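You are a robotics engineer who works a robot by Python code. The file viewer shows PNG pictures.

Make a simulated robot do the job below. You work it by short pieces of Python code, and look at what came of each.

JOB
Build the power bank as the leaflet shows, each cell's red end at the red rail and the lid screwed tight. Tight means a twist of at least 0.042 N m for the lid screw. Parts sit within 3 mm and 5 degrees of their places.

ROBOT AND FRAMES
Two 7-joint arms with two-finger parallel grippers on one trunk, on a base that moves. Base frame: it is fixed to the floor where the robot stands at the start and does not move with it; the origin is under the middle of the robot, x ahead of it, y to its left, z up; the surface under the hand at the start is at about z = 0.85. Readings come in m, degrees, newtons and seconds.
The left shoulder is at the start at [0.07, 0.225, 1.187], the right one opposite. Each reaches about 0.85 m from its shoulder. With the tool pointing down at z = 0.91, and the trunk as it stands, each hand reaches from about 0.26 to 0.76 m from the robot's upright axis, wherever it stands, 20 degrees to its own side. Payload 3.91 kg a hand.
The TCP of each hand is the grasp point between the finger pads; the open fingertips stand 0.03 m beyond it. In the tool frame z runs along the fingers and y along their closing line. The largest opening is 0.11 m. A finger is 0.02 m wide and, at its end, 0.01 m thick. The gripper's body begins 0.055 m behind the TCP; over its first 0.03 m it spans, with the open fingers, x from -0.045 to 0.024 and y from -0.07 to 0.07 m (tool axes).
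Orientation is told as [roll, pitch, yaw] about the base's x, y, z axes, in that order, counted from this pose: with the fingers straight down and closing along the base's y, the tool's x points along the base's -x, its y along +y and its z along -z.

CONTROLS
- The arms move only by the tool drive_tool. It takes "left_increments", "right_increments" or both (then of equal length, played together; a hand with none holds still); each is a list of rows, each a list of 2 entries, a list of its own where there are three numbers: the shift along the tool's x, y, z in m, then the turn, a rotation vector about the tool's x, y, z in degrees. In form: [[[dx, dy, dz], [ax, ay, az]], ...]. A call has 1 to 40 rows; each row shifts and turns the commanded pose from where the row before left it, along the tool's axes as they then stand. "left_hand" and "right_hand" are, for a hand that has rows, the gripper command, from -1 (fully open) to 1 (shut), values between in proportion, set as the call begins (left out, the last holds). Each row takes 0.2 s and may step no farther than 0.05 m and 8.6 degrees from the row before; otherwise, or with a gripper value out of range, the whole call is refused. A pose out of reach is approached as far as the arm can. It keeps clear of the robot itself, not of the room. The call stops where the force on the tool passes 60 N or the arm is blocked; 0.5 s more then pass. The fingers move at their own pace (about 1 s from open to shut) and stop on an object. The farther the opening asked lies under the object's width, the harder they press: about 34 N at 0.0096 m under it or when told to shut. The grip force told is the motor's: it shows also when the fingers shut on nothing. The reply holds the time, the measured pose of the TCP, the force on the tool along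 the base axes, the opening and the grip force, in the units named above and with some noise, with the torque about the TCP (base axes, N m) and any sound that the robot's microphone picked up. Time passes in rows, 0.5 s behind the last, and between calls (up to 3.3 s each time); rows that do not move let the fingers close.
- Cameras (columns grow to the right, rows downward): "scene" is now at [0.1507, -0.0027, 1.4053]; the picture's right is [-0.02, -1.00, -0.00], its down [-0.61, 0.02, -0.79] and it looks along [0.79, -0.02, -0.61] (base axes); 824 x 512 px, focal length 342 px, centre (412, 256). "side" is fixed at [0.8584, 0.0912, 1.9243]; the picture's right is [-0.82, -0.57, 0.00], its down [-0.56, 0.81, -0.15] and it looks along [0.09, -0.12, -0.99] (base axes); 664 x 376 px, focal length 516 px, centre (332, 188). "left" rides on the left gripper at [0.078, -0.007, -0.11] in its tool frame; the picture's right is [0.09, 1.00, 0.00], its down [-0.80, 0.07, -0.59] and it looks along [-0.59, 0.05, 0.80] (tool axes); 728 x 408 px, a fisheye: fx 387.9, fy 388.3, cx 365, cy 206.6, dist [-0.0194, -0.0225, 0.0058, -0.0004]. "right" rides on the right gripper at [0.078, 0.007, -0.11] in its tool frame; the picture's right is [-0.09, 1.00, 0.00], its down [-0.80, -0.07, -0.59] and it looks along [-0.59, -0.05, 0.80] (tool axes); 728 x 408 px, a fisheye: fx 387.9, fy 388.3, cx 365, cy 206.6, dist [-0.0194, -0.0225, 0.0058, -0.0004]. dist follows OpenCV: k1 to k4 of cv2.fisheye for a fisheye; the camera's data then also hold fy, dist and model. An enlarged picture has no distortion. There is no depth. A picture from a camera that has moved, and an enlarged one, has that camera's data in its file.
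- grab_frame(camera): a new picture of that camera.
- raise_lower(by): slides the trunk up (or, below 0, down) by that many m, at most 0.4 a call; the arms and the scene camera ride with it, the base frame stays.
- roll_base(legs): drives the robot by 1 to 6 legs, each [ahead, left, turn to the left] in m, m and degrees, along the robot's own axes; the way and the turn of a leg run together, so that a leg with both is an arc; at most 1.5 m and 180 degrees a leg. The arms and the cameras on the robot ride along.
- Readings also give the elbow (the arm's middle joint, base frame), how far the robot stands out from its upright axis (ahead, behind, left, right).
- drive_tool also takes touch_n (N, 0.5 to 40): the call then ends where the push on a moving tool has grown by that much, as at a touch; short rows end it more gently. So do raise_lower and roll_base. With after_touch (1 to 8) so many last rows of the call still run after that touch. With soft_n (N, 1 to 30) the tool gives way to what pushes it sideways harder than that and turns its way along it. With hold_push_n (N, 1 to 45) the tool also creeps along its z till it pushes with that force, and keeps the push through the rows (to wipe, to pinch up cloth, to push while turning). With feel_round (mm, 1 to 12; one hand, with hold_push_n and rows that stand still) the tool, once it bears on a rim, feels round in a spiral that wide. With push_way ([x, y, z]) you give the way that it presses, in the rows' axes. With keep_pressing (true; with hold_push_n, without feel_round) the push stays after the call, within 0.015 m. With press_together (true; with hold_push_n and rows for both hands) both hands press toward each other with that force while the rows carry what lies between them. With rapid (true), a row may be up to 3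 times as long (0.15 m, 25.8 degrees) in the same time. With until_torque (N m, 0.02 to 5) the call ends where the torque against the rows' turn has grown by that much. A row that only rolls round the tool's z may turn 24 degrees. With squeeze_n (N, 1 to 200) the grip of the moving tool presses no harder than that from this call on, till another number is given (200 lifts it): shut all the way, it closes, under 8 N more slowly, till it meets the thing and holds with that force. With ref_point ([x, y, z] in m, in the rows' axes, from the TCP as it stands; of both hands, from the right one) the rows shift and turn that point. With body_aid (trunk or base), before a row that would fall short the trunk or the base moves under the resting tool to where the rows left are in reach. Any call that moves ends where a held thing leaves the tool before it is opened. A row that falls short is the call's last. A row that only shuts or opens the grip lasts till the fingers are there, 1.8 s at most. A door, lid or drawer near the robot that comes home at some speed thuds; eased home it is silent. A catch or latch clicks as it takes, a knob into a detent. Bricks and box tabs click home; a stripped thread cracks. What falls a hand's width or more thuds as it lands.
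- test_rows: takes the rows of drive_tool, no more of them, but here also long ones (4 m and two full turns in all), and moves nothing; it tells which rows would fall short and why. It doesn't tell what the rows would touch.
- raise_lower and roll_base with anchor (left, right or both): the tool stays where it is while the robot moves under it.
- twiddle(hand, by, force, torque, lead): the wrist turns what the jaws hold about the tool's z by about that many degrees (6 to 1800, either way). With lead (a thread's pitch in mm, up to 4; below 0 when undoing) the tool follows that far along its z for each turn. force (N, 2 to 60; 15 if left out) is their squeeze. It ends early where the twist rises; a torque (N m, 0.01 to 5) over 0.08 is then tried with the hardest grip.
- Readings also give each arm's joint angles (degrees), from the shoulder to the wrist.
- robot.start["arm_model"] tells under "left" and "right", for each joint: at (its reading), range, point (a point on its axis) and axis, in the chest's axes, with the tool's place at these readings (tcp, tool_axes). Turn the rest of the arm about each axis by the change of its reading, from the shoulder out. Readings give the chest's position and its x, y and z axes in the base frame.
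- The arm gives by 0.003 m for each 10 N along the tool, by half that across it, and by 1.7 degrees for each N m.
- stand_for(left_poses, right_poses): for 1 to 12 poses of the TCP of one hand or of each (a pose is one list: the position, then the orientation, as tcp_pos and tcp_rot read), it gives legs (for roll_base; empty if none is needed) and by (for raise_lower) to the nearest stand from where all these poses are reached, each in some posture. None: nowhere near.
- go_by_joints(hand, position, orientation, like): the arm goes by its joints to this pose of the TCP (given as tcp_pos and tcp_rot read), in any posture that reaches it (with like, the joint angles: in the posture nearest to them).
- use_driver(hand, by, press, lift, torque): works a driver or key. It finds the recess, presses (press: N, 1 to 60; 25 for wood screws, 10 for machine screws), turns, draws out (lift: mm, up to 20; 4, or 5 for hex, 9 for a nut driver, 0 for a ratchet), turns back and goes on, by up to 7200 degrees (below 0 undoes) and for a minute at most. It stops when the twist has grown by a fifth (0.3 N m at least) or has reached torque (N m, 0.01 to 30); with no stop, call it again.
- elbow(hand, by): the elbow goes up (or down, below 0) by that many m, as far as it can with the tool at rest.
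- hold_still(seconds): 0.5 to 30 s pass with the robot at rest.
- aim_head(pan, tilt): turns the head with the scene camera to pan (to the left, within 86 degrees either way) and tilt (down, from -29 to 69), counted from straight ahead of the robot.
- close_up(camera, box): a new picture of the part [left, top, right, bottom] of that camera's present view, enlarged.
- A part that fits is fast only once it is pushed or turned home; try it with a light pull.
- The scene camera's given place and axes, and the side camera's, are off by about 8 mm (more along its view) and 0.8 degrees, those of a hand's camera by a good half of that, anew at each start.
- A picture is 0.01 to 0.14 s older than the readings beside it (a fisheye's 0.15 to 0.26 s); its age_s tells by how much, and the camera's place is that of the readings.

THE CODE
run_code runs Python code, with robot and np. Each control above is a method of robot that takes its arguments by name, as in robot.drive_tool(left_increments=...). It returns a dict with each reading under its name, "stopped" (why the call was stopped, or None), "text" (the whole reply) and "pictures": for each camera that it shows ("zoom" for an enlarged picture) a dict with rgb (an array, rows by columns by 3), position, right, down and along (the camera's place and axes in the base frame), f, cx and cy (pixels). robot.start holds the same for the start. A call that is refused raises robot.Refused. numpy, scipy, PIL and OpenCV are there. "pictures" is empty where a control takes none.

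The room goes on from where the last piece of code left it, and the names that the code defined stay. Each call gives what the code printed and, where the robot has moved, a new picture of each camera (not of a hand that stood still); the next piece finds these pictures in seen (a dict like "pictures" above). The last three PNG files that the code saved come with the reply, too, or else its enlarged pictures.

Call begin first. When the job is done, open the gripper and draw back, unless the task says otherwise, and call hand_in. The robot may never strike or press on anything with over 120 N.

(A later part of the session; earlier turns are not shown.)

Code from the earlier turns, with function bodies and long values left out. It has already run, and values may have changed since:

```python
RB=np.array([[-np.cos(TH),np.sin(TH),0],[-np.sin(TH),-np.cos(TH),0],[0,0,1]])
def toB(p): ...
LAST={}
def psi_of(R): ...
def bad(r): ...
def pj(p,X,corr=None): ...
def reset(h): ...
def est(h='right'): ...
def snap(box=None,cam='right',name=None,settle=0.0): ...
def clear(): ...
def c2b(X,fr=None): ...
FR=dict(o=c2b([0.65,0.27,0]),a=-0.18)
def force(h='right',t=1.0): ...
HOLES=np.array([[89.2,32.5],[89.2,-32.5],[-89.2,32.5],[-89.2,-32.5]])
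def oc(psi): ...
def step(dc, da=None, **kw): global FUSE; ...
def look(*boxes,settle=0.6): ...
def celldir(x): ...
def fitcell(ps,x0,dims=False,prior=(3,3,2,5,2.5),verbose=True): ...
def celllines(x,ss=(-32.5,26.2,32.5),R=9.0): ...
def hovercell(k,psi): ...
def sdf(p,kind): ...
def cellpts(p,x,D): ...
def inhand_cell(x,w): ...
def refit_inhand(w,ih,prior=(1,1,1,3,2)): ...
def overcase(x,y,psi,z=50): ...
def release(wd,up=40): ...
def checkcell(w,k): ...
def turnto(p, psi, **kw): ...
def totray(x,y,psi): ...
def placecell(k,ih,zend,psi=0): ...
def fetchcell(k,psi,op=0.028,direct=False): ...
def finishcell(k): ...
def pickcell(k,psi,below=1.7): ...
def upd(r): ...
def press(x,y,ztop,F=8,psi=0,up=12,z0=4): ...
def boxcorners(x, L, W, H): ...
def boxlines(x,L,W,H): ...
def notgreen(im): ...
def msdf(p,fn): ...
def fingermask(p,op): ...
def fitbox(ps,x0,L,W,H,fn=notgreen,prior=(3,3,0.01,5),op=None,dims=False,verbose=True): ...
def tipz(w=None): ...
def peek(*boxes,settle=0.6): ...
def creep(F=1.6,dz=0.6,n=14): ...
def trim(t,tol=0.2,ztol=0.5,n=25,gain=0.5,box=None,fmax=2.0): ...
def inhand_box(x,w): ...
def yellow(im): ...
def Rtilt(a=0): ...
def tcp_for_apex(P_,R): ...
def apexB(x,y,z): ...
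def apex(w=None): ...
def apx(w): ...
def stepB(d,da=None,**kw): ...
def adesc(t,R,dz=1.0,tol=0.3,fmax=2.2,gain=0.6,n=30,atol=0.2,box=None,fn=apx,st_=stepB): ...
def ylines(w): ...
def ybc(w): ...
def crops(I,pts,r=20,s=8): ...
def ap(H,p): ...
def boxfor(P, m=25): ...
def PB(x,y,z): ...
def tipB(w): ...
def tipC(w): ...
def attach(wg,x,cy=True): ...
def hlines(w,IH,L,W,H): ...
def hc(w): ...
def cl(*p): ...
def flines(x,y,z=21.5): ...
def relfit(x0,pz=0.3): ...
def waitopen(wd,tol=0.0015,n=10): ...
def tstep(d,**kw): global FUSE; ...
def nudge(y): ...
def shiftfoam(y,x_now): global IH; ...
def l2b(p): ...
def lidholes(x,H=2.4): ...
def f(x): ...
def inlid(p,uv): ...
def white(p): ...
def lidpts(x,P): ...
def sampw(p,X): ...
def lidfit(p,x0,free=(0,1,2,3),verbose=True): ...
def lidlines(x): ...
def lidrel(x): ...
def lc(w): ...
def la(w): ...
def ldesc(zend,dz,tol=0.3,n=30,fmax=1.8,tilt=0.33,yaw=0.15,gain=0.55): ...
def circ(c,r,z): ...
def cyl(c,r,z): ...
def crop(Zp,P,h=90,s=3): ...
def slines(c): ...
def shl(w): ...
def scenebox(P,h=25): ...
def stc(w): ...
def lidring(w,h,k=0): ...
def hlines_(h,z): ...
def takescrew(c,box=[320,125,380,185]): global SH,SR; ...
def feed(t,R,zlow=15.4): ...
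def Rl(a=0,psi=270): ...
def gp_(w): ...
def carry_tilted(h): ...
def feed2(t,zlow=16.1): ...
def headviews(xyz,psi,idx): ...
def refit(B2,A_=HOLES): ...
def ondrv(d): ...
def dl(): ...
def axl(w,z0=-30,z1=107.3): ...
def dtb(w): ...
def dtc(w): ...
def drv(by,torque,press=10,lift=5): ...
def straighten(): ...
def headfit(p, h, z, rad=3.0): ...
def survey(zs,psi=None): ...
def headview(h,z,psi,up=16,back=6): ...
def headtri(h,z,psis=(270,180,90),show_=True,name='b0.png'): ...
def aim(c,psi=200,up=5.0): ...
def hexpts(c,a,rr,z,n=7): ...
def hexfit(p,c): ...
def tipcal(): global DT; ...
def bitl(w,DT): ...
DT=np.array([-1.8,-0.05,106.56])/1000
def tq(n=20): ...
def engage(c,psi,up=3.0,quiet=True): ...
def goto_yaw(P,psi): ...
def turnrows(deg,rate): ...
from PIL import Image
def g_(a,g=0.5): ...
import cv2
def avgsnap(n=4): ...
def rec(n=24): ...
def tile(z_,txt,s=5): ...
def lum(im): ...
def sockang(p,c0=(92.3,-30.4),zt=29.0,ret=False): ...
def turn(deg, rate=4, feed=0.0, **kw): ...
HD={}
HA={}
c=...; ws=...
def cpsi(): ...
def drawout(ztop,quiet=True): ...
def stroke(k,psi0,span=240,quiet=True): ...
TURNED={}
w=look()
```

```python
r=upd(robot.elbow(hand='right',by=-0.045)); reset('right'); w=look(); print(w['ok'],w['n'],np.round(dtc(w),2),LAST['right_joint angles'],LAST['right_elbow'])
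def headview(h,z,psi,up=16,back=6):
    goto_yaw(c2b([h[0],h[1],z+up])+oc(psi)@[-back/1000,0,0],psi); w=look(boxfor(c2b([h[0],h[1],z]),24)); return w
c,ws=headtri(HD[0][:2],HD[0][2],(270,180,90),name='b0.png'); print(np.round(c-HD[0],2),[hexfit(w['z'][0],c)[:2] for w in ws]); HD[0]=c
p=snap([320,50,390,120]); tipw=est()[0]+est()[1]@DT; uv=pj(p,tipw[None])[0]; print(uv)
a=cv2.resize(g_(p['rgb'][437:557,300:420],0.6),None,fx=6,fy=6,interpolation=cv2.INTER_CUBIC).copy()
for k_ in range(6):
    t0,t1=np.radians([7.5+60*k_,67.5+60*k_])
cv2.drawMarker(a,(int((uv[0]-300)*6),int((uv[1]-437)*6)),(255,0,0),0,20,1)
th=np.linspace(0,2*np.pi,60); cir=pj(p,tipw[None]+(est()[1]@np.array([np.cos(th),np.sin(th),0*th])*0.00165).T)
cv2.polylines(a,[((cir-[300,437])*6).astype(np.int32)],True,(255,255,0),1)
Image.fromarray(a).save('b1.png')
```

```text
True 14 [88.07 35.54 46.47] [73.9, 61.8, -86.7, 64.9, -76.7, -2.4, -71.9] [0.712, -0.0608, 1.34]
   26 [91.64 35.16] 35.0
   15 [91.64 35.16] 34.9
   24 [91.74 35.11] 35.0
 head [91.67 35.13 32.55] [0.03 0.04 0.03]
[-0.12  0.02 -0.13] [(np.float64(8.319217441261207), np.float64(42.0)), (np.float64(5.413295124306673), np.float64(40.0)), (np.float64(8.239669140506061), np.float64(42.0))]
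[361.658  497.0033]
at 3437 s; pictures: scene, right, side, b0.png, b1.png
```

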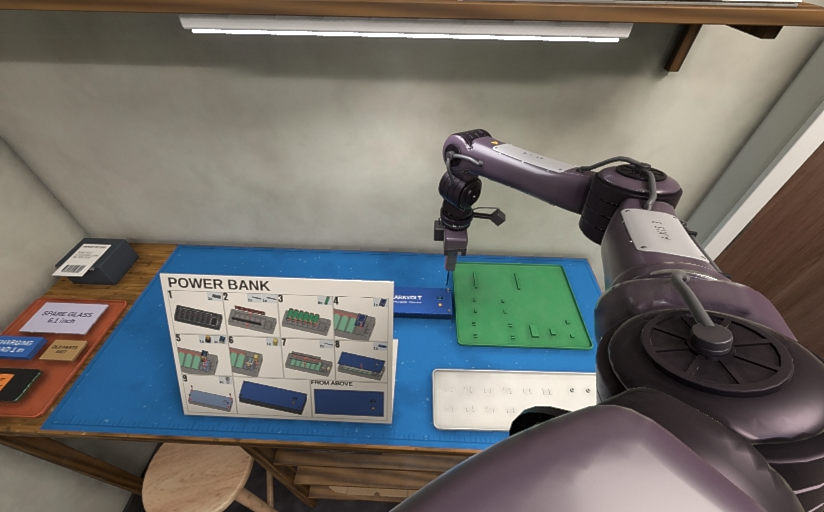

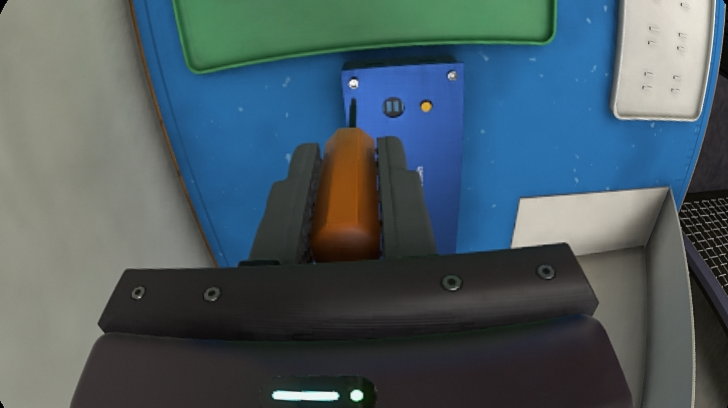

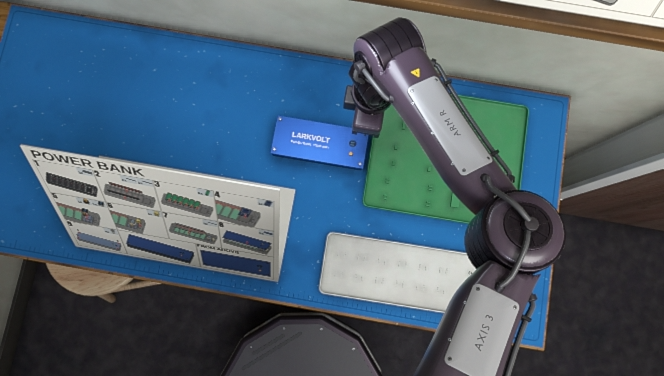

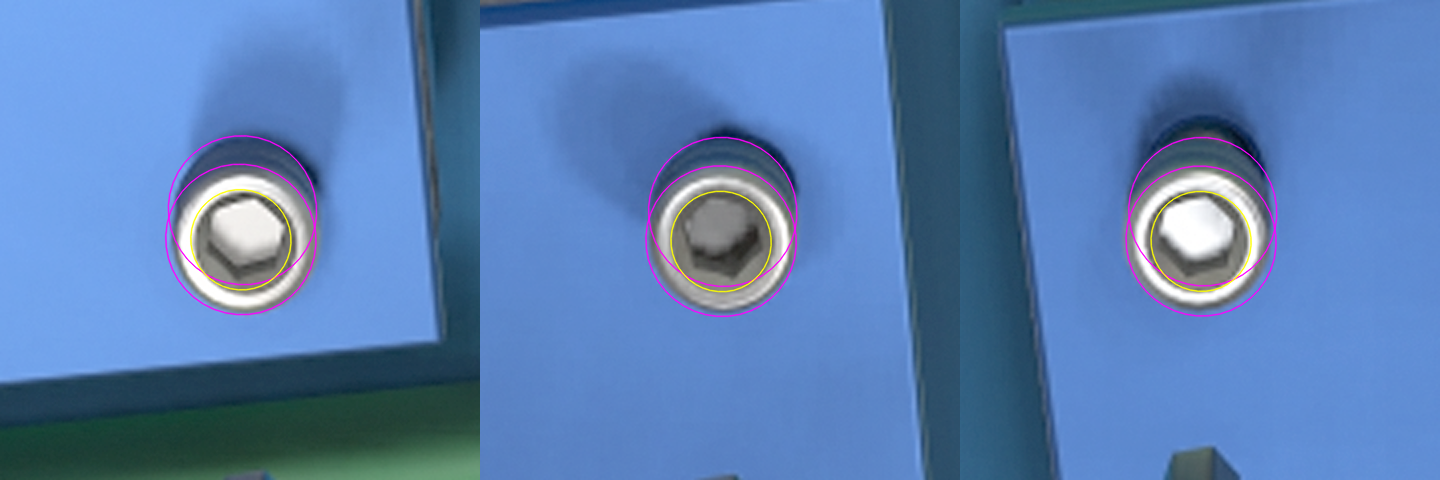

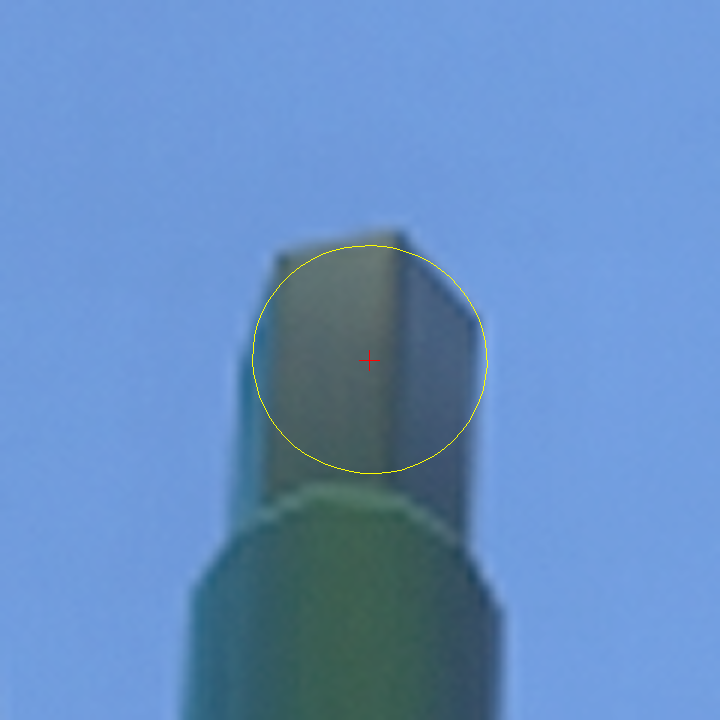

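```python
DT=np.array([-0.00165,-0.00015,DT[2]])
def seat_in(c,psi0,quiet=True):
    for att in range(3):
        t,dp=engage(c,psi0,up=2.5,quiet=quiet)
        for j in range(3):
            if dp>1.5: break
            turn(8,rate=4); turn(-16,rate=4); turn(8,rate=4)
            for i in range(6):
                w=look(settle=0.5); t=dtc(w); dp=c[2]-t[2]
                if w['F'][2]+0.4>2.0: break
                step([0,0,-0.6])
            print('   wiggled',np.round(t,2),round(dp,2),np.round(w['F'],1))
        if dp>1.5: return t,dp
        drawout(c[2])
    return t,dp
def stroke(k,psi0,span=240,quiet=True):
    c=HD[k]; t,dp=seat_in(c,psi0,quiet=quiet)
    if dp<1.5: print('  not in'); return 'notin'
    tot=0; stp=None
    for part in (span/2+7,span/2+7):
        p0_=cpsi(); r=turn(part,rate=4,feed=0.25,until_torque=0.03)
        w=look(settle=0.5); tot+=p0_-cpsi(); t=dtc(w)
        if not quiet: print('   turned',round(tot),np.round(t,2),np.round(w['F'],1),w['n'])
        if bad(r): stp=r['stopped'] or 'reach'; break
    dz=max(tot-14,0)/360*0.7; HD[k]=np.array([t[0],t[1],c[2]-dz]); TURNED[k]=TURNED.get(k,0)+max(tot-14,0)
    print('  stroke',round(tot),'total',round(TURNED[k]),'tip',np.round(t,2),'F',np.round(w['F'],1),'psi',round(cpsi(),1),stp)
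    if stp: return 'stop'
    turn(-13,rate=4)
    return 'ok' if drawout(HD[k][2],quiet) else 'stuck'
res=stroke(0,273.5,quiet=False); print(res)
if res=='ok':
    step([0,0,4]); c,ws=headtri(HD[0][:2],HD[0][2],(90,270)); print(np.round(c-HD[0],2),[hexfit(w['z'][0],c)[:2] for w in ws])
```

```text
> [92.01 35.47 35.76] [ 0.7  0.  -0.3] 26
  > [91.69 35.86 33.59] [-0.   0.4  0.2] 27
  > [91.74 35.91 33.54] [-0.8  0.  -0.4] 26
  > [91.48 35.27 33.37] [-0.1 -0.6 -0.7] 27
  > [92.18 35.66 33.21] [-0.2 -0.1  0. ] 27
  > [91.65 35.4  33.  ] [-0.7 -0.6  0.1] 26
  > [91.23 34.76 32.74] [-1.  -0.4  0. ] 26
  > [91.23 35.03 32.67] [ 1.4 -0.2  1. ] 26
  > [91.64 35.43 32.56] [-1.5 -0.5  0.1] 27
  > [91.81 35.26 31.79] [1.  0.4 0.5] 26
  > [91.83 35.23 31.77] [0.6 0.5 1. ] 25
  > [91.84 35.2  30.66] [1.  2.2 0.7] 26
  > [91.78 35.15 30.73] [0.8 0.6 2.7] 24
 engage psi 273.5 tip [91.78 35.15 30.73] depth 1.82 [0.8 0.6 2.7] steps 12
   turned 127 [91.44 35.08 30.28] [1.7 1.3 3.1] 24
   turned 254 [91.55 35.16 29.82] [ 1.2 -0.1  4.2] 18
  stroke 254 total 240 tip [91.55 35.16 29.82] F [ 1.2 -0.1  4.2] psi 19.2 None
   ^ [91.52 35.09 30.16] [ 0.4  0.7 -0.1]
   ^ [91.6  34.53 31.96] [-0.7  0.1 -0.2]
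   ^ [91.76 34.75 32.45] [ 0.4 -0.5 -0.6]
   ^ [91.61 34.7  33.44] [-0.1 -0.  -0.3]
ok
   24 [91.45 34.71] 35.0
   25 [91.55 34.81] 35.0
 head [91.5  34.76 32.21] [0.06 0.06]
[-0.05 -0.4   0.13] [(np.float64(8.212073156458196), np.float64(38.0)), (np.float64(7.786391256453077), np.float64(36.0))]
at 3487 s; pictures: scene, right, side, b0.png
```

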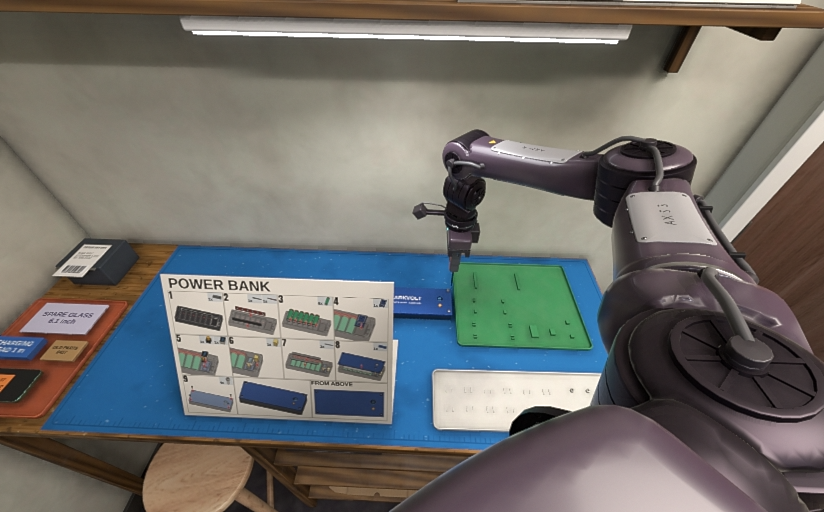

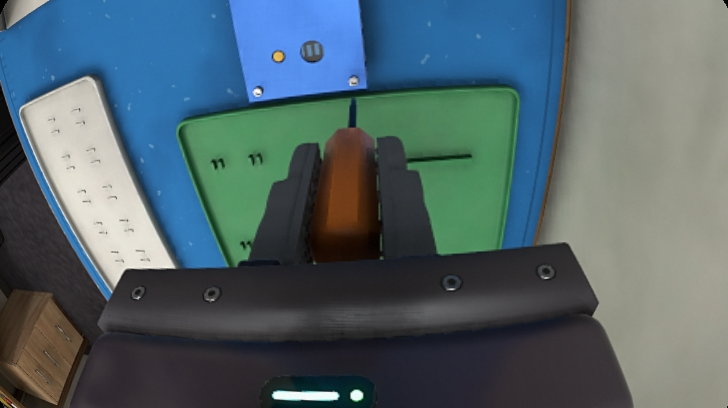

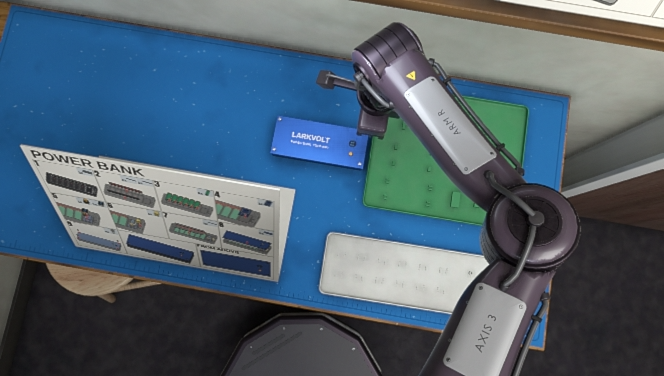

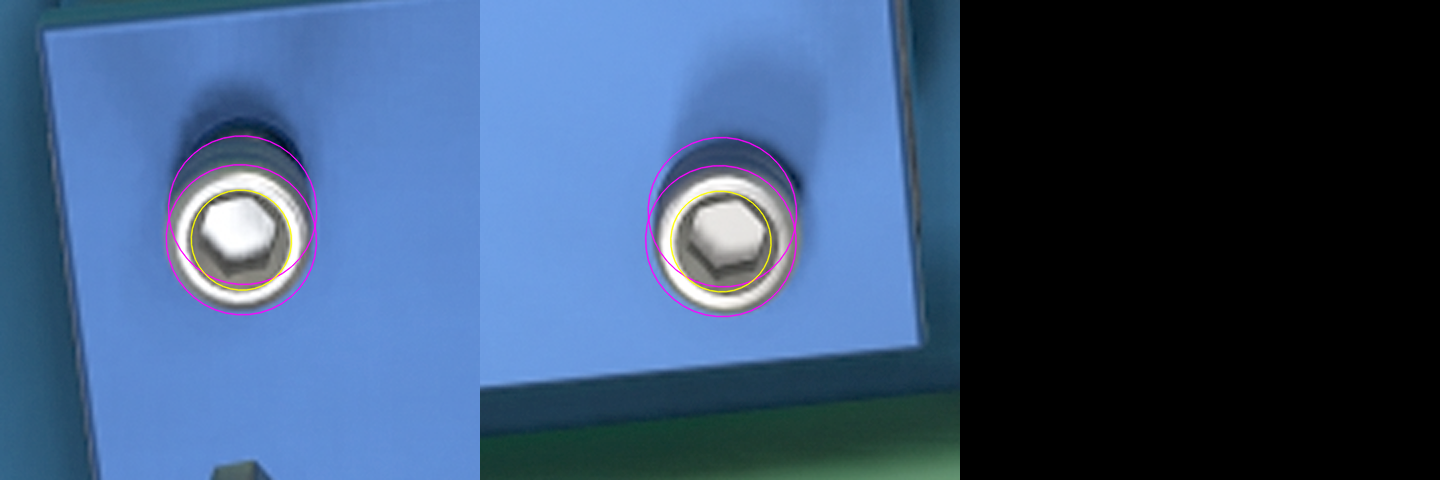

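```python
HD[0]=c
def meas(k,psis=(90,270),name='b0.png'):
    c,ws=headtri(HD[k][:2],HD[k][2],psis,name=name); fits=[hexfit(w['z'][0],c)[:2] for w in ws]
    a=np.degrees(np.angle(sum(s_*np.exp(1j*np.radians(6*a_)) for s_,a_ in fits)))/6%60
    HD[k]=c; HA[k]=a; print('   head',k,np.round(c,2),'hex',round(a,1),np.round(fits,1).tolist()); return c,a
def pick_psi(a,lo=225): return (a-7.5-lo)%60+lo
def stroke(k,psi0,lo=0,quiet=True):
    c=HD[k]; t,dp=seat_in(c,psi0,quiet=quiet)
    if dp<1.5: print('  not in'); return 'notin'
    tot=0; stp=None; span=cpsi()-lo
    for part in (span/2,span/2):
        p0_=cpsi(); r=turn(part,rate=4,feed=part/360*0.7,until_torque=0.03)
        w=look(settle=0.5); tot+=p0_-cpsi(); t=dtc(w)
        if bad(r): stp=r['stopped'] or 'reach'; break
    dz=max(tot-11,0)/360*0.7; HD[k]=np.array([t[0],t[1],c[2]-dz]); TURNED[k]=TURNED.get(k,0)+max(tot-11,0)
    print('  stroke',round(tot),'total',round(TURNED[k]),'tip',np.round(t,2),'F',np.round(w['F'],1),'psi',round(cpsi(),1),stp)
    if stp: return 'stop'
    turn(-11,rate=4)
    return 'ok' if drawout(HD[k][2],quiet) else 'stuck'
import io,contextlib
def rundown(k,n=8,lo=0,first=True):
    for j in range(n):
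        res=stroke(k,pick_psi(HA[k]),lo)
        if res!='ok': return res
        step([0,0,4]); meas(k)
    return 'more'
HA[0]=37.0
print(rundown(0,n=7))
```

```text
engage psi 269.5 tip [91.48 35.15 31.55] depth 0.66 [ 0.3 -1.   2.7] steps 4
   wiggled [91.6  35.52 30.11] 2.1 [ 0.7 -0.4  4.2]
  stroke 270 total 499 tip [91.05 35.13 30.45] F [ 1.6 -2.1  5.6] psi -0.2 None
   24 [91.05 35.63] 35.0
   26 [91.   35.53] 35.0
 head [91.03 35.58 31.66] [0.05 0.05]
   head 0 [91.03 35.58 31.66] hex 16.1 [[8.1, 14.0], [8.5, 18.0]]
 engage psi 248.6 tip [91.26 35.46 29.66] depth 2.0 [0.4 2.3 2.2] steps 7
  stroke 249 total 736 tip [91.08 35.42 29.8 ] F [ 0.3 -0.3  0.5] psi -0.0 None
   23 [91.03 35.07] 35.0
   25 [90.93 34.97] 35.0
 head [90.98 35.02 31.07] [0.06 0.06]
   head 0 [90.98 35.02 31.07] hex 17.1 [[7.3, 14.0], [7.8, 20.0]]
 engage psi 249.6 tip [91.17 35.23 29.2 ] depth 1.87 [-0.   0.7  2.4] steps 7
  stroke 249 total 975 tip [90.86 35.4  28.45] F [-0.1 -0.9  0.1] psi 0.2 None
   26 [90.71 34.9 ] 35.0
   27 [90.71 34.95] 35.0
 head [90.71 34.93 30.59] [0.02 0.02]
   head 0 [90.71 34.93 30.59] hex 25.9 [[8.8, 24.0], [8.2, 28.0]]
 engage psi 258.4 tip [91.2  34.95 28.8 ] depth 1.79 [-1.  -0.1  2.2] steps 7
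  stroke 259 total 1222 tip [90.91 34.41 29.44] F [0.2 1.1 1.7] psi -0.1 None
   stuck [90.74 35.42 29.45] [-0.2  0.2 -2.6]
stuck
at 3639 s; pictures: scene, right, side, b0.png
```

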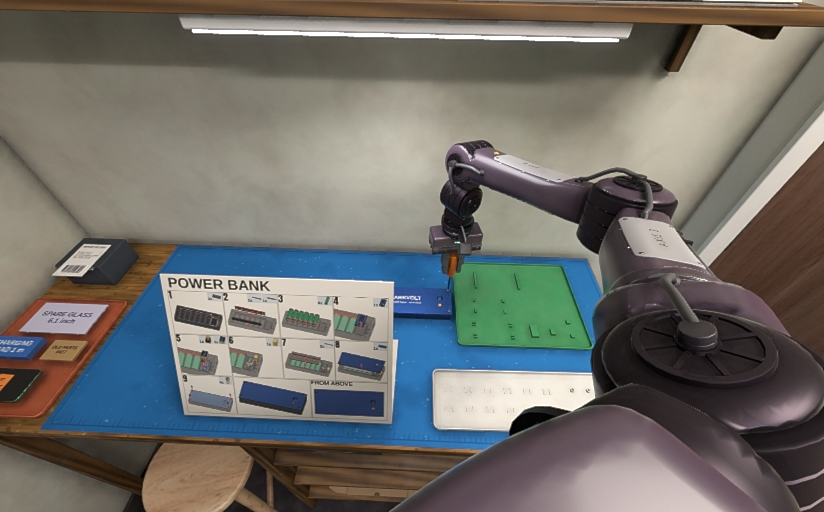

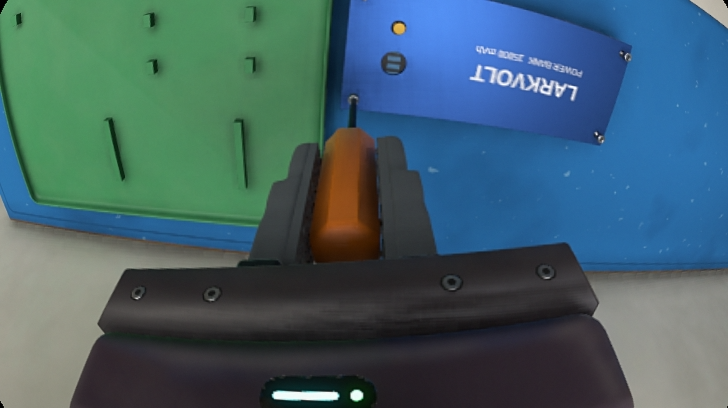

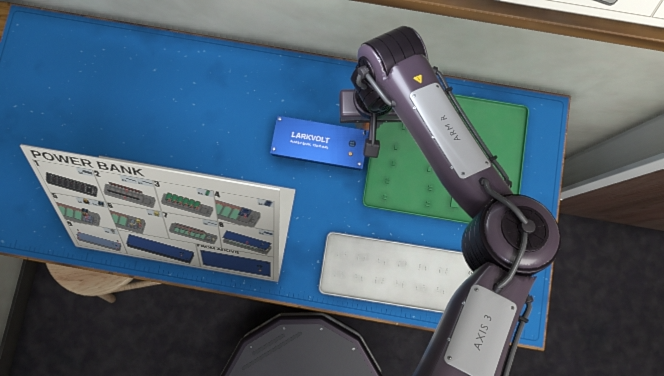

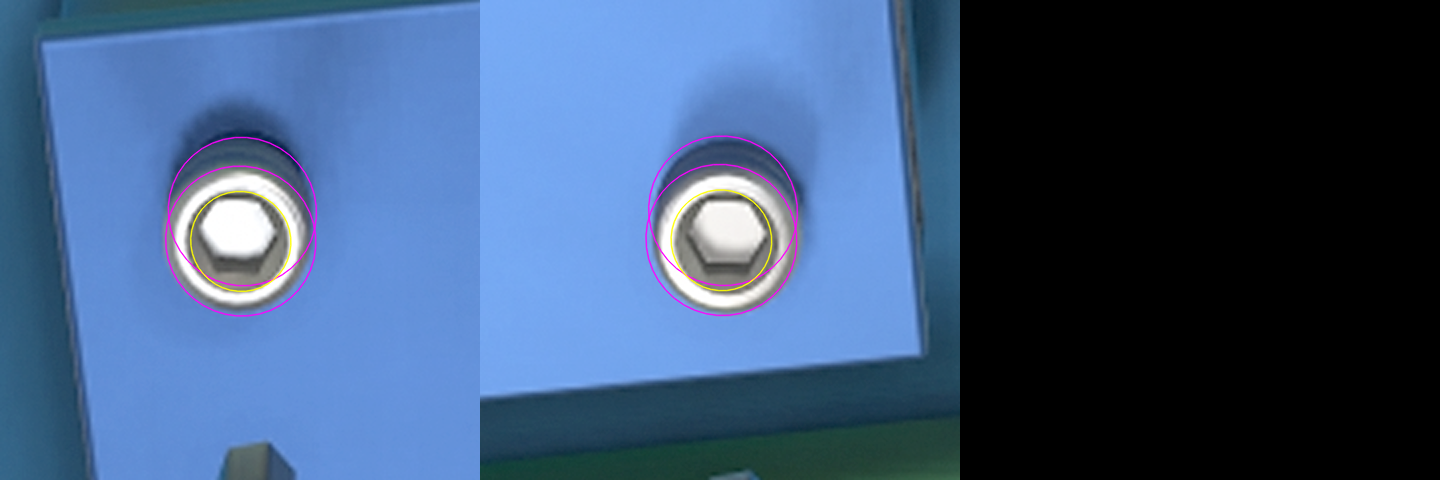

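```python
def release(k,first=11):
    turn(-first,rate=4)
    for d in (-5,-4,12,-6):
        if drawout(HD[k][2]): return True
        print('   twist',np.round(tq(10)[0],3),'psi',round(cpsi(),1)); turn(d,rate=2)
    return drawout(HD[k][2])
def stroke(k,psi0,lo=0,quiet=True):
    c=HD[k]; t,dp=seat_in(c,psi0,quiet=quiet)
    if dp<1.5: print('  not in'); return 'notin'
    tot=0; stp=None; span=cpsi()-lo
    for part in (span/2,span/2):
        p0_=cpsi(); r=turn(part,rate=4,feed=part/360*0.7+0.15,until_torque=0.03)
        w=look(settle=0.5); tot+=p0_-cpsi(); t=dtc(w)
        if bad(r): stp=r['stopped'] or 'reach'; break
    dz=max(tot-11,0)/360*0.7; HD[k]=np.array([t[0],t[1],c[2]-dz]); TURNED[k]=TURNED.get(k,0)+max(tot-11,0)
    print('  stroke',round(tot),'total',round(TURNED[k]),'tip',np.round(t,2),'F',np.round(w['F'],1),'psi',round(cpsi(),1),stp)
    if stp: return 'stop'
    return 'ok' if release(k,13) else 'stuck'
print(tq(16))
ok=release(0,4); print(ok)
if ok:
    step([0,0,4]); meas(0); print(rundown(0,n=4))
```

```text
(0.0028335881658175114, 0.005854685623498499, array([-0.5816,  0.094 , -0.5587]))
True
   26 [91.01 34.56] 35.0
   25 [91.06 34.56] 35.0
 head [91.03 34.56 30.19] [0. 0.]
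   head 0 [91.03 34.56 30.19] hex 29.0 [[8.4, 28.0], [7.7, 30.0]]
 engage psi 261.5 tip [91.2  34.71 28.41] depth 1.78 [0.8 0.2 2.9] steps 8
  stroke 261 total 1473 tip [91.02 34.93 28.74] F [ 0.5 -1.   2.3] psi -0.1 None
   stuck [90.95 35.22 27.91] [-0.2 -0.1 -2.4]
   twist 0.011 psi 13.0
   25 [90.62 34.98] 35.0
   25 [90.67 34.88] 35.0
 head [90.65 34.93 29.8 ] [0.05 0.05]
   head 0 [90.65 34.93 29.8 ] hex 33.0 [[8.0, 32.0], [8.1, 34.0]]
 engage psi 265.5 tip [90.71 35.25 29.22] depth 0.58 [ 0.1 -1.3  3.1] steps 7
   wiggled [90.6  35.67 27.88] 1.92 [1.4 0.6 1.9]
  stroke 266 total 1727 tip [90.33 36.5  26.93] F [0.5 0.2 3.2] psi 0.1 None
   25 [90.03 35.45] 35.0
   26 [90.08 35.45] 35.0
 head [90.06 35.45 29.38] [0. 0.]
   head 0 [90.06 35.45 29.38] hex 27.0 [[8.3, 26.0], [7.9, 28.0]]
 engage psi 259.5 tip [90.36 35.57 27.41] depth 1.97 [0.3 0.1 2.2] steps 19
  stroke 159 total 1875 tip [89.86 35.25 27.36] F [-1.3 -0.5 -0.4] psi 100.6 stopped in row 9 (right hand): the torque grew by the amount asked; the commanded pose is now the measured one
stop
at 3791 s; pictures: scene, right, side, b0.png
```

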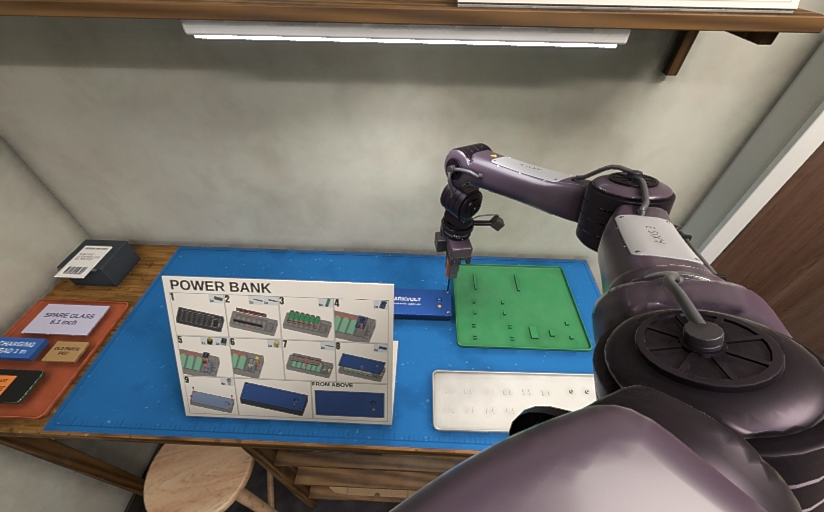

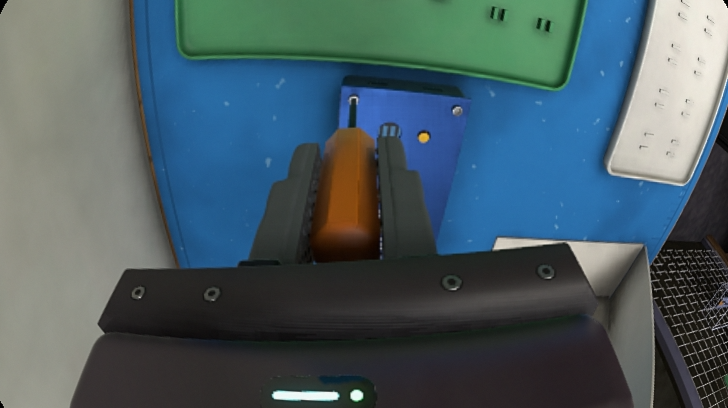

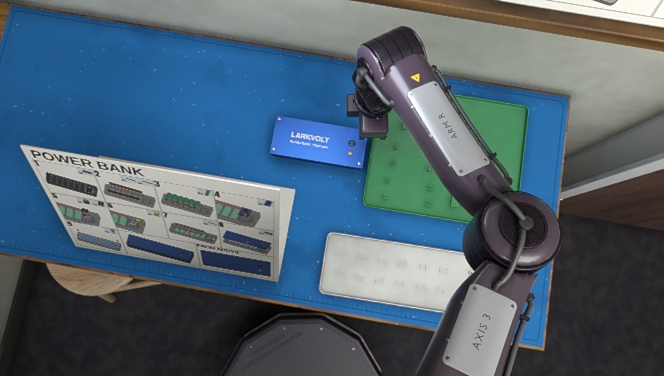

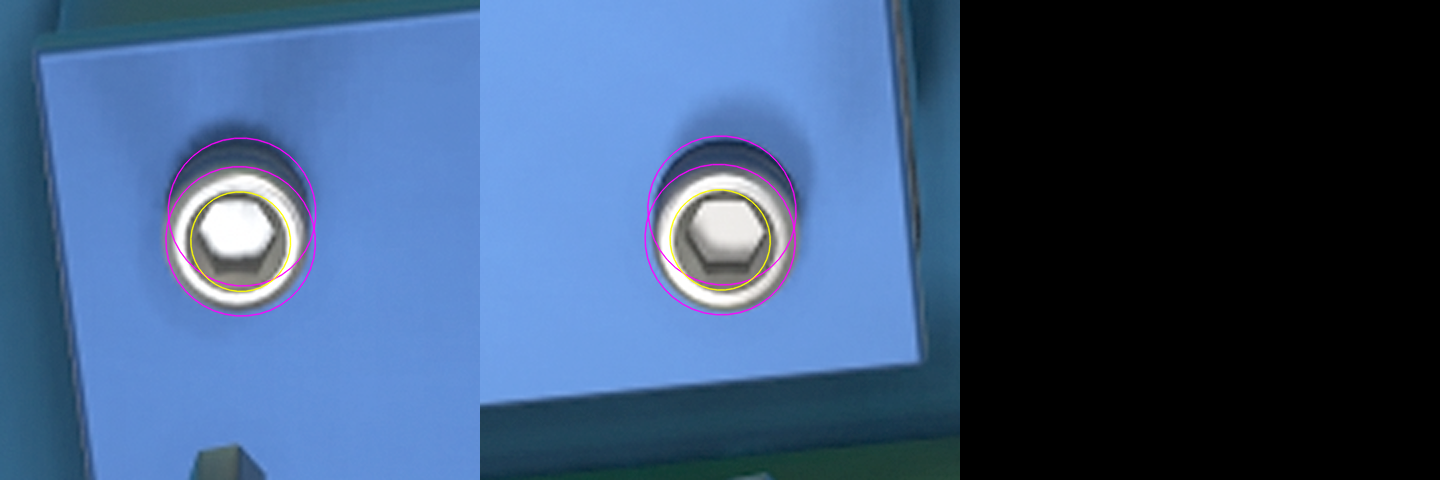

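```python
def push(N=4.0):
    for i in range(6):
        upd(robot.hold_still(seconds=1.0)); F_=RB.T@np.array(LAST['right_mean force'])+[0,0,0.4]
        if F_[2]>N-1.2: break
        step([0,0,-min(1.5,max(0.5,(N-F_[2])*0.3))])
    return F_
def tighten(th,back=9,rate=1.0,span=36):
    if back: turn(-back,rate=0.5)
    F_=push(); b_=tq(12)[0]; p0_=cpsi()
    r=turn(span,rate=rate,until_torque=th); t_=tq(16)
    print('  th',th,'base',round(b_,3),'psi',round(p0_,1),'->',round(cpsi(),1),'STOP' if r['stopped'] else 'none','static',round(t_[0],3),'F0',np.round(F_,1)); return bool(r['stopped'])
ims=[]
if tighten(0.05):
    ims.append(avgsnap(2))
    tighten(0.06,back=12,rate=0.8,span=28)
ims.append(avgsnap(2))
Image.fromarray(np.hstack([tile(q,'') for q in ims])).save('b1.png')
w=look(); print(np.round(dtc(w),2),psi_of(w['R']))
```

```text
th 0.05 base 0.002 psi 109.6 -> 75.9 STOP static 0.018 F0 [-1.  -0.7  4.6]
  th 0.06 base -0.011 psi 87.9 -> 60.3 STOP static 0.015 F0 [-0.8 -0.2  2.9]
[90.59 35.66 27.34] [ 0.231  -0.1961 60.3658]
at 3858 s; pictures: scene, right, side, b1.png
```

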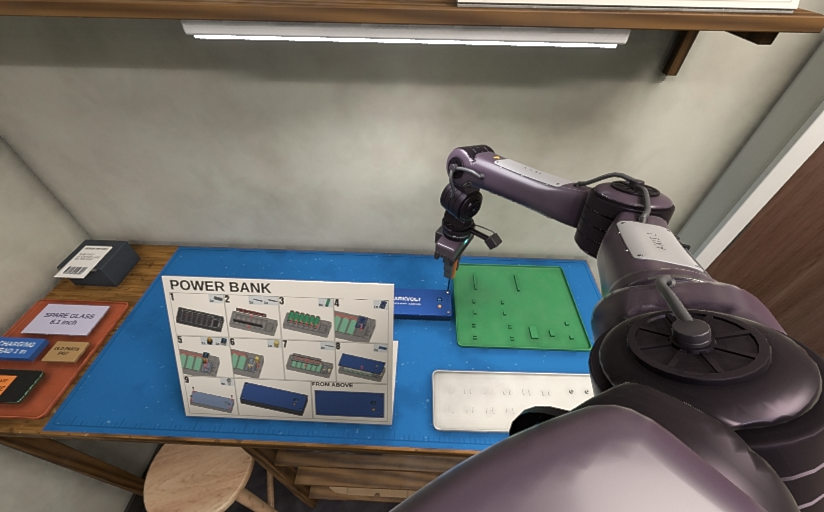

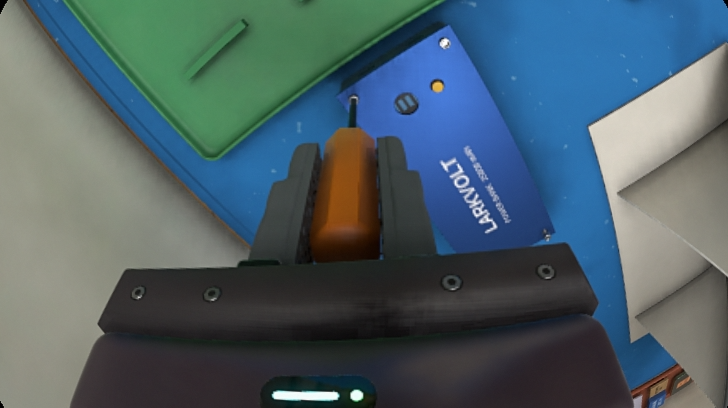

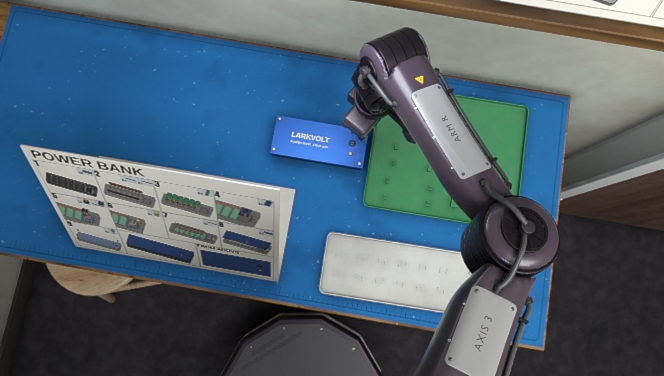

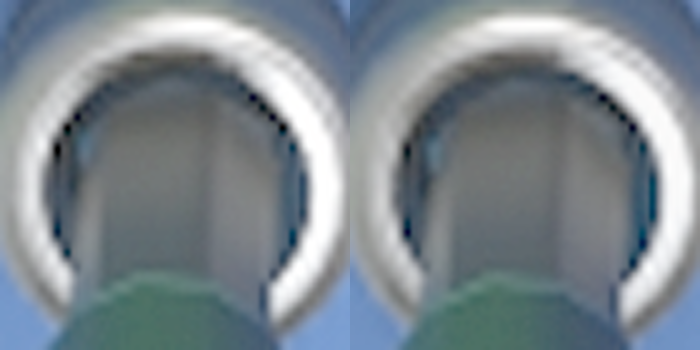

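```python
s_=tighten(0.07,back=13,rate=1.0,span=36); ps_stop=cpsi(); ims.append(avgsnap(2))
turn(-16,rate=0.5); print(tq(12)); ims.append(avgsnap(2))
Image.fromarray(np.hstack([tile(q,'') for q in ims])).save('b1.png')
HD[0][2]=29.1
ok=drawout(29.1,quiet=False); print(ok)
if ok:
    step([0,0,4]); w=look(); HD[0][:2]=dtc(w)[:2]; c,a=meas(0,(90,180,270)); print('lag',(a-7.5-ps_stop)%60)
```

```text
th 0.07 base 0.02 psi 73.2 -> 50.8 STOP static 0.022 F0 [ 1.  -0.8  2.9]
(0.0016624052100387928, 0.005114431288756103, array([ 0.1291, -0.2615, -0.0167]))
   ^ [90.03 36.39 27.42] [ 0.8  0.8 -2.3]
   ^ [89.81 36.78 28.26] [ 1.1  0.6 -3.2]
   stuck [89.81 36.78 28.26] [-0.2  0.2 -4.1]
False
at 3906 s; pictures: scene, right, side, b1.png
```

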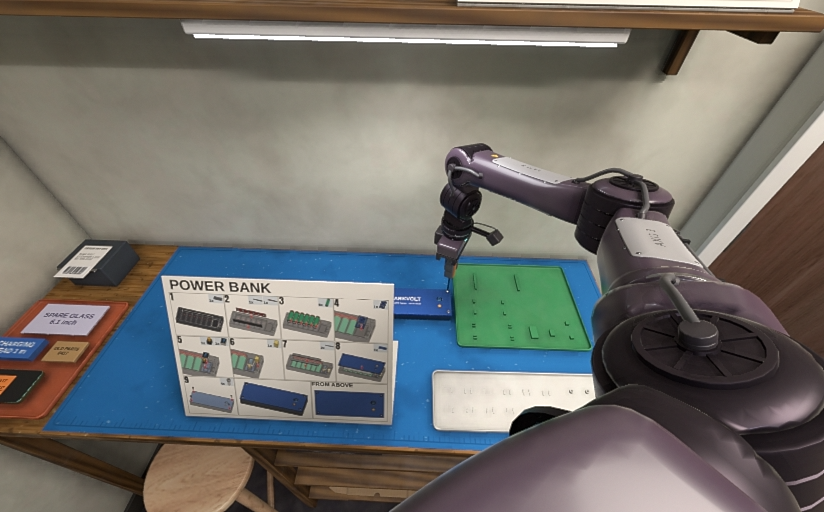

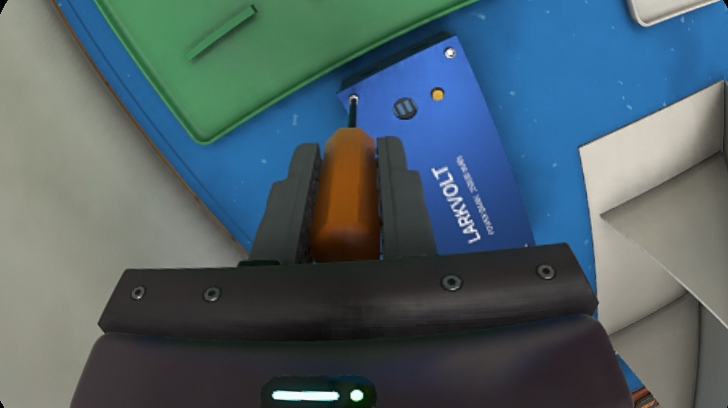

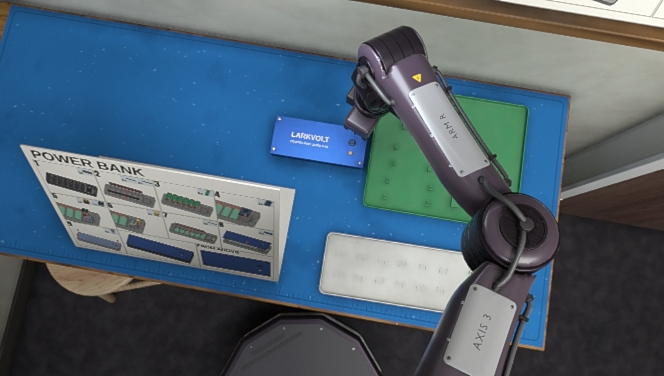

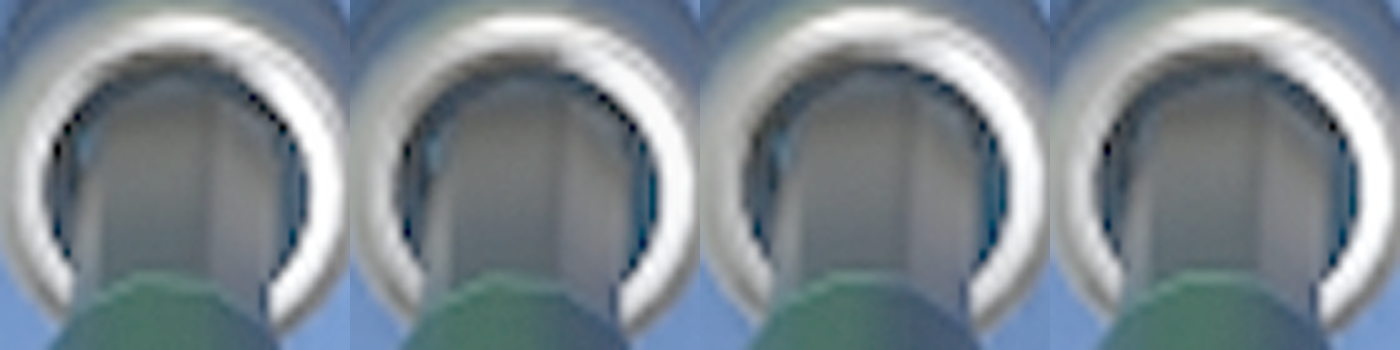

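```python
def drawout(ztop,quiet=True):
    for i in range(18):
        step([0,0,0.7]); w=look(settle=0.5); t=dtc(w); upd(robot.hold_still(seconds=0.6)); Fz=(RB.T@np.array(LAST['right_mean force']))[2]+0.4
        if not quiet: print('   ^',np.round(t,2),round(Fz,1))
        if Fz<-1.5: print('   clings',np.round(t,2),round(Fz,1)); step([0,0,-0.7]); return False
        if t[2]>ztop+0.6: return True
    return False
step([0,0,-0.9]); print(force()); turn(-6,rate=0.5); print(tq(16)); z1=avgsnap(2)
ok=drawout(29.1,quiet=False); print(ok)
Image.fromarray(np.hstack([tile(q,'') for q in ims[-2:]+[z1]])).save('b1.png')
if ok:
    step([0,0,4]); w=look(); HD[0][:2]=dtc(w)[:2]; c,a=meas(0,(90,180,270)); print('lag',(a-7.5-ps_stop)%60)
```

```text
[0.7607 1.6314 0.7   ]
(0.0014383593637617674, 0.004911323014219285, array([-0.1591,  1.9837,  0.2662]))
   ^ [89.96 35.72 27.26] 0.8
   ^ [90.14 35.36 27.73] -1.4
   ^ [90.21 35.57 28.75] 0.3
   ^ [90.14 35.57 28.68] 0.1
   ^ [89.79 36.03 30.53] -0.1
True
   23 [90.45 35.15] 35.0
   16 [90.5  35.55] 34.5
   25 [90.4  35.15] 35.0
 head [90.44 35.24 28.73] [0.13 0.19 0.13]
   head 0 [90.44 35.24 28.73] hex 24.5 [[8.4, 24.0], [4.8, 26.0], [8.2, 24.0]]
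lag 26.195432116394755
at 3936 s; pictures: scene, right, side, b1.png, b0.png
```

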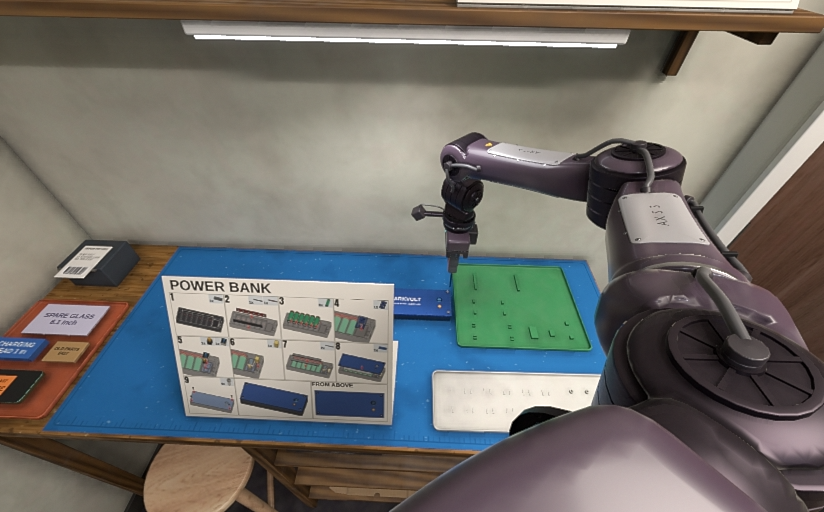

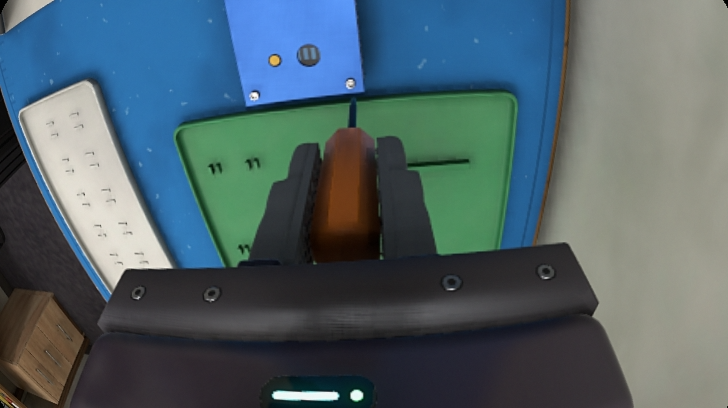

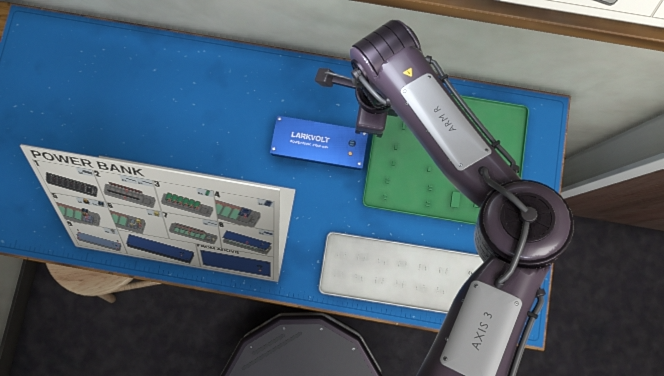

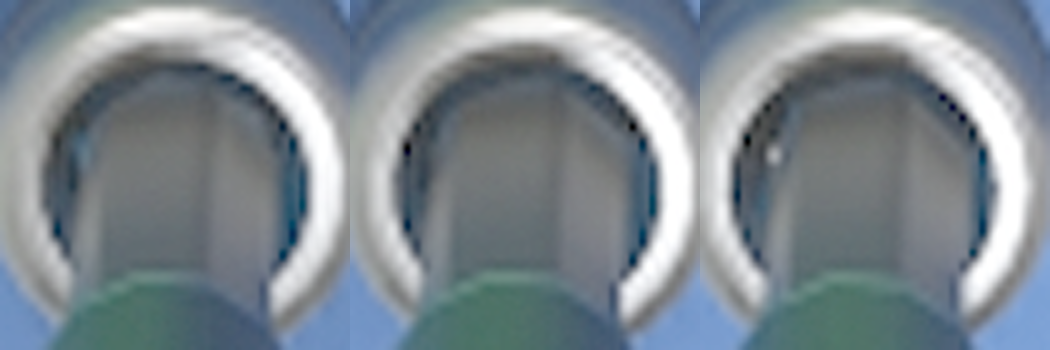

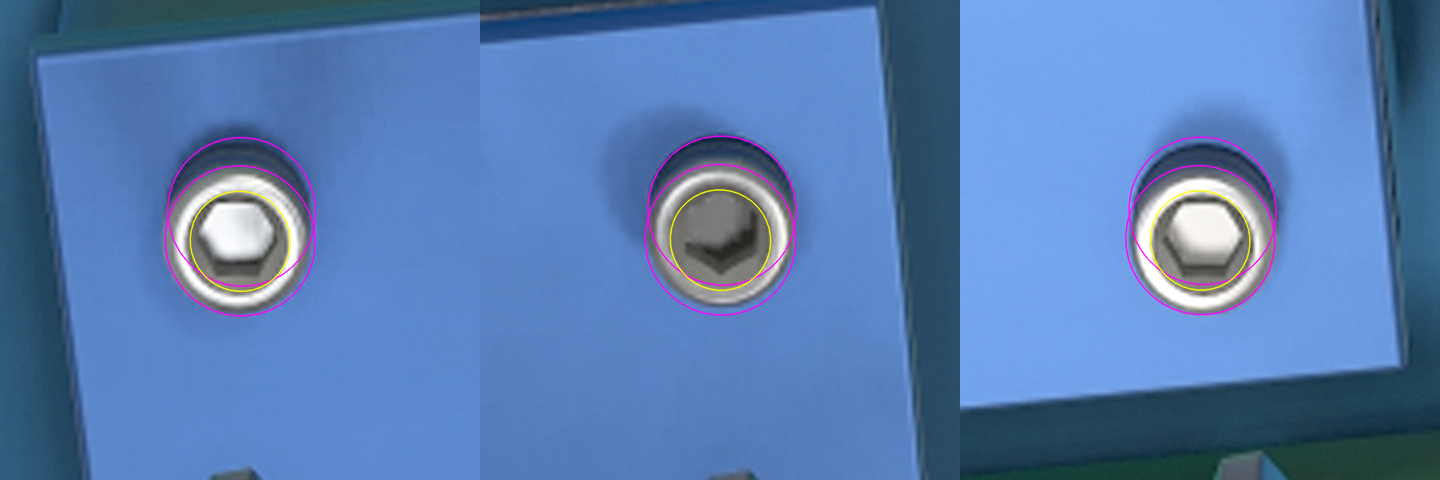

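```python
goto_yaw(c2b([90,35,55]),180); goto_yaw(c2b([-88,33.4,55]),180); w=look(); print(w['n'],np.round(dtc(w),1),clear())
HD[2]=np.array([-87.9,33.4,32.6]); c,a=meas(2,(90,180,270))
print(LAST['right_joint angles'],clear())
print(rundown(2,n=2,lo=10)); print(LAST['right_joint angles'],clear())
```

```text
20 [-89.1  32.8  56.1] [np.float64(0.149), np.float64(0.389)]
   23 [-87.65  33.6 ] 22.3
   17 [-87.75  34.15] 23.1
   25 [-88.15  33.6 ] 35.0
 head [-87.87  33.67  31.6 ] [0.11 0.17 0.13]
   head 2 [-87.87  33.67  31.6 ] hex 30.0 [[4.8, 14.0], [4.8, 30.0], [8.1, 36.0]]
[86.9, 31.1, -112.8, 43.9, -70.4, 15.5, -123.5] [np.float64(0.106), np.float64(0.404)]
 engage psi 262.5 tip [-87.87  33.76  30.73] depth 0.87 [0.6 1.2 4.2] steps 5
   wiggled [-87.99  33.65  30.72] 0.88 [0.5 0.2 3.3]
   wiggled [-88.44  33.53  30.66] 0.94 [ 0.1 -0.4  2.8]
   wiggled [-87.96  33.55  30.76] 0.84 [-0.5 -0.4  3.2]
   clings [-87.95  33.51  30.78] -2.5
 engage psi 262.5 tip [-87.95  33.79  31.4 ] depth 0.2 [ 0.6 -0.9  2.9] steps 5
   wiggled [-88.02  33.69  30.8 ] 0.8 [0.9 0.7 2.8]
   wiggled [-88.06  33.7   30.71] 0.89 [-0.   0.1  2.6]
   wiggled [-88.11  33.33  30.74] 0.85 [ 0.3 -0.6  3.6]
 engage psi 262.5 tip [-87.98  34.25  30.77] depth 0.83 [0.8 0.2 5.1] steps 6
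   wiggled [-88.12  34.24  30.78] 0.82 [0.7 0.3 3.7]
   wiggled [-88.08  33.73  30.69] 0.9 [ 0.5 -0.8  3.6]
   wiggled [-87.94  33.72  30.69] 0.91 [0.4 0.3 3.6]
  not in
notin
[84.0, 29.2, -110.7, 40.1, -70.0, 14.4, -117.2] [np.float64(0.113), np.float64(0.404)]
at 4029 s; pictures: scene, right, side, b0.png
```

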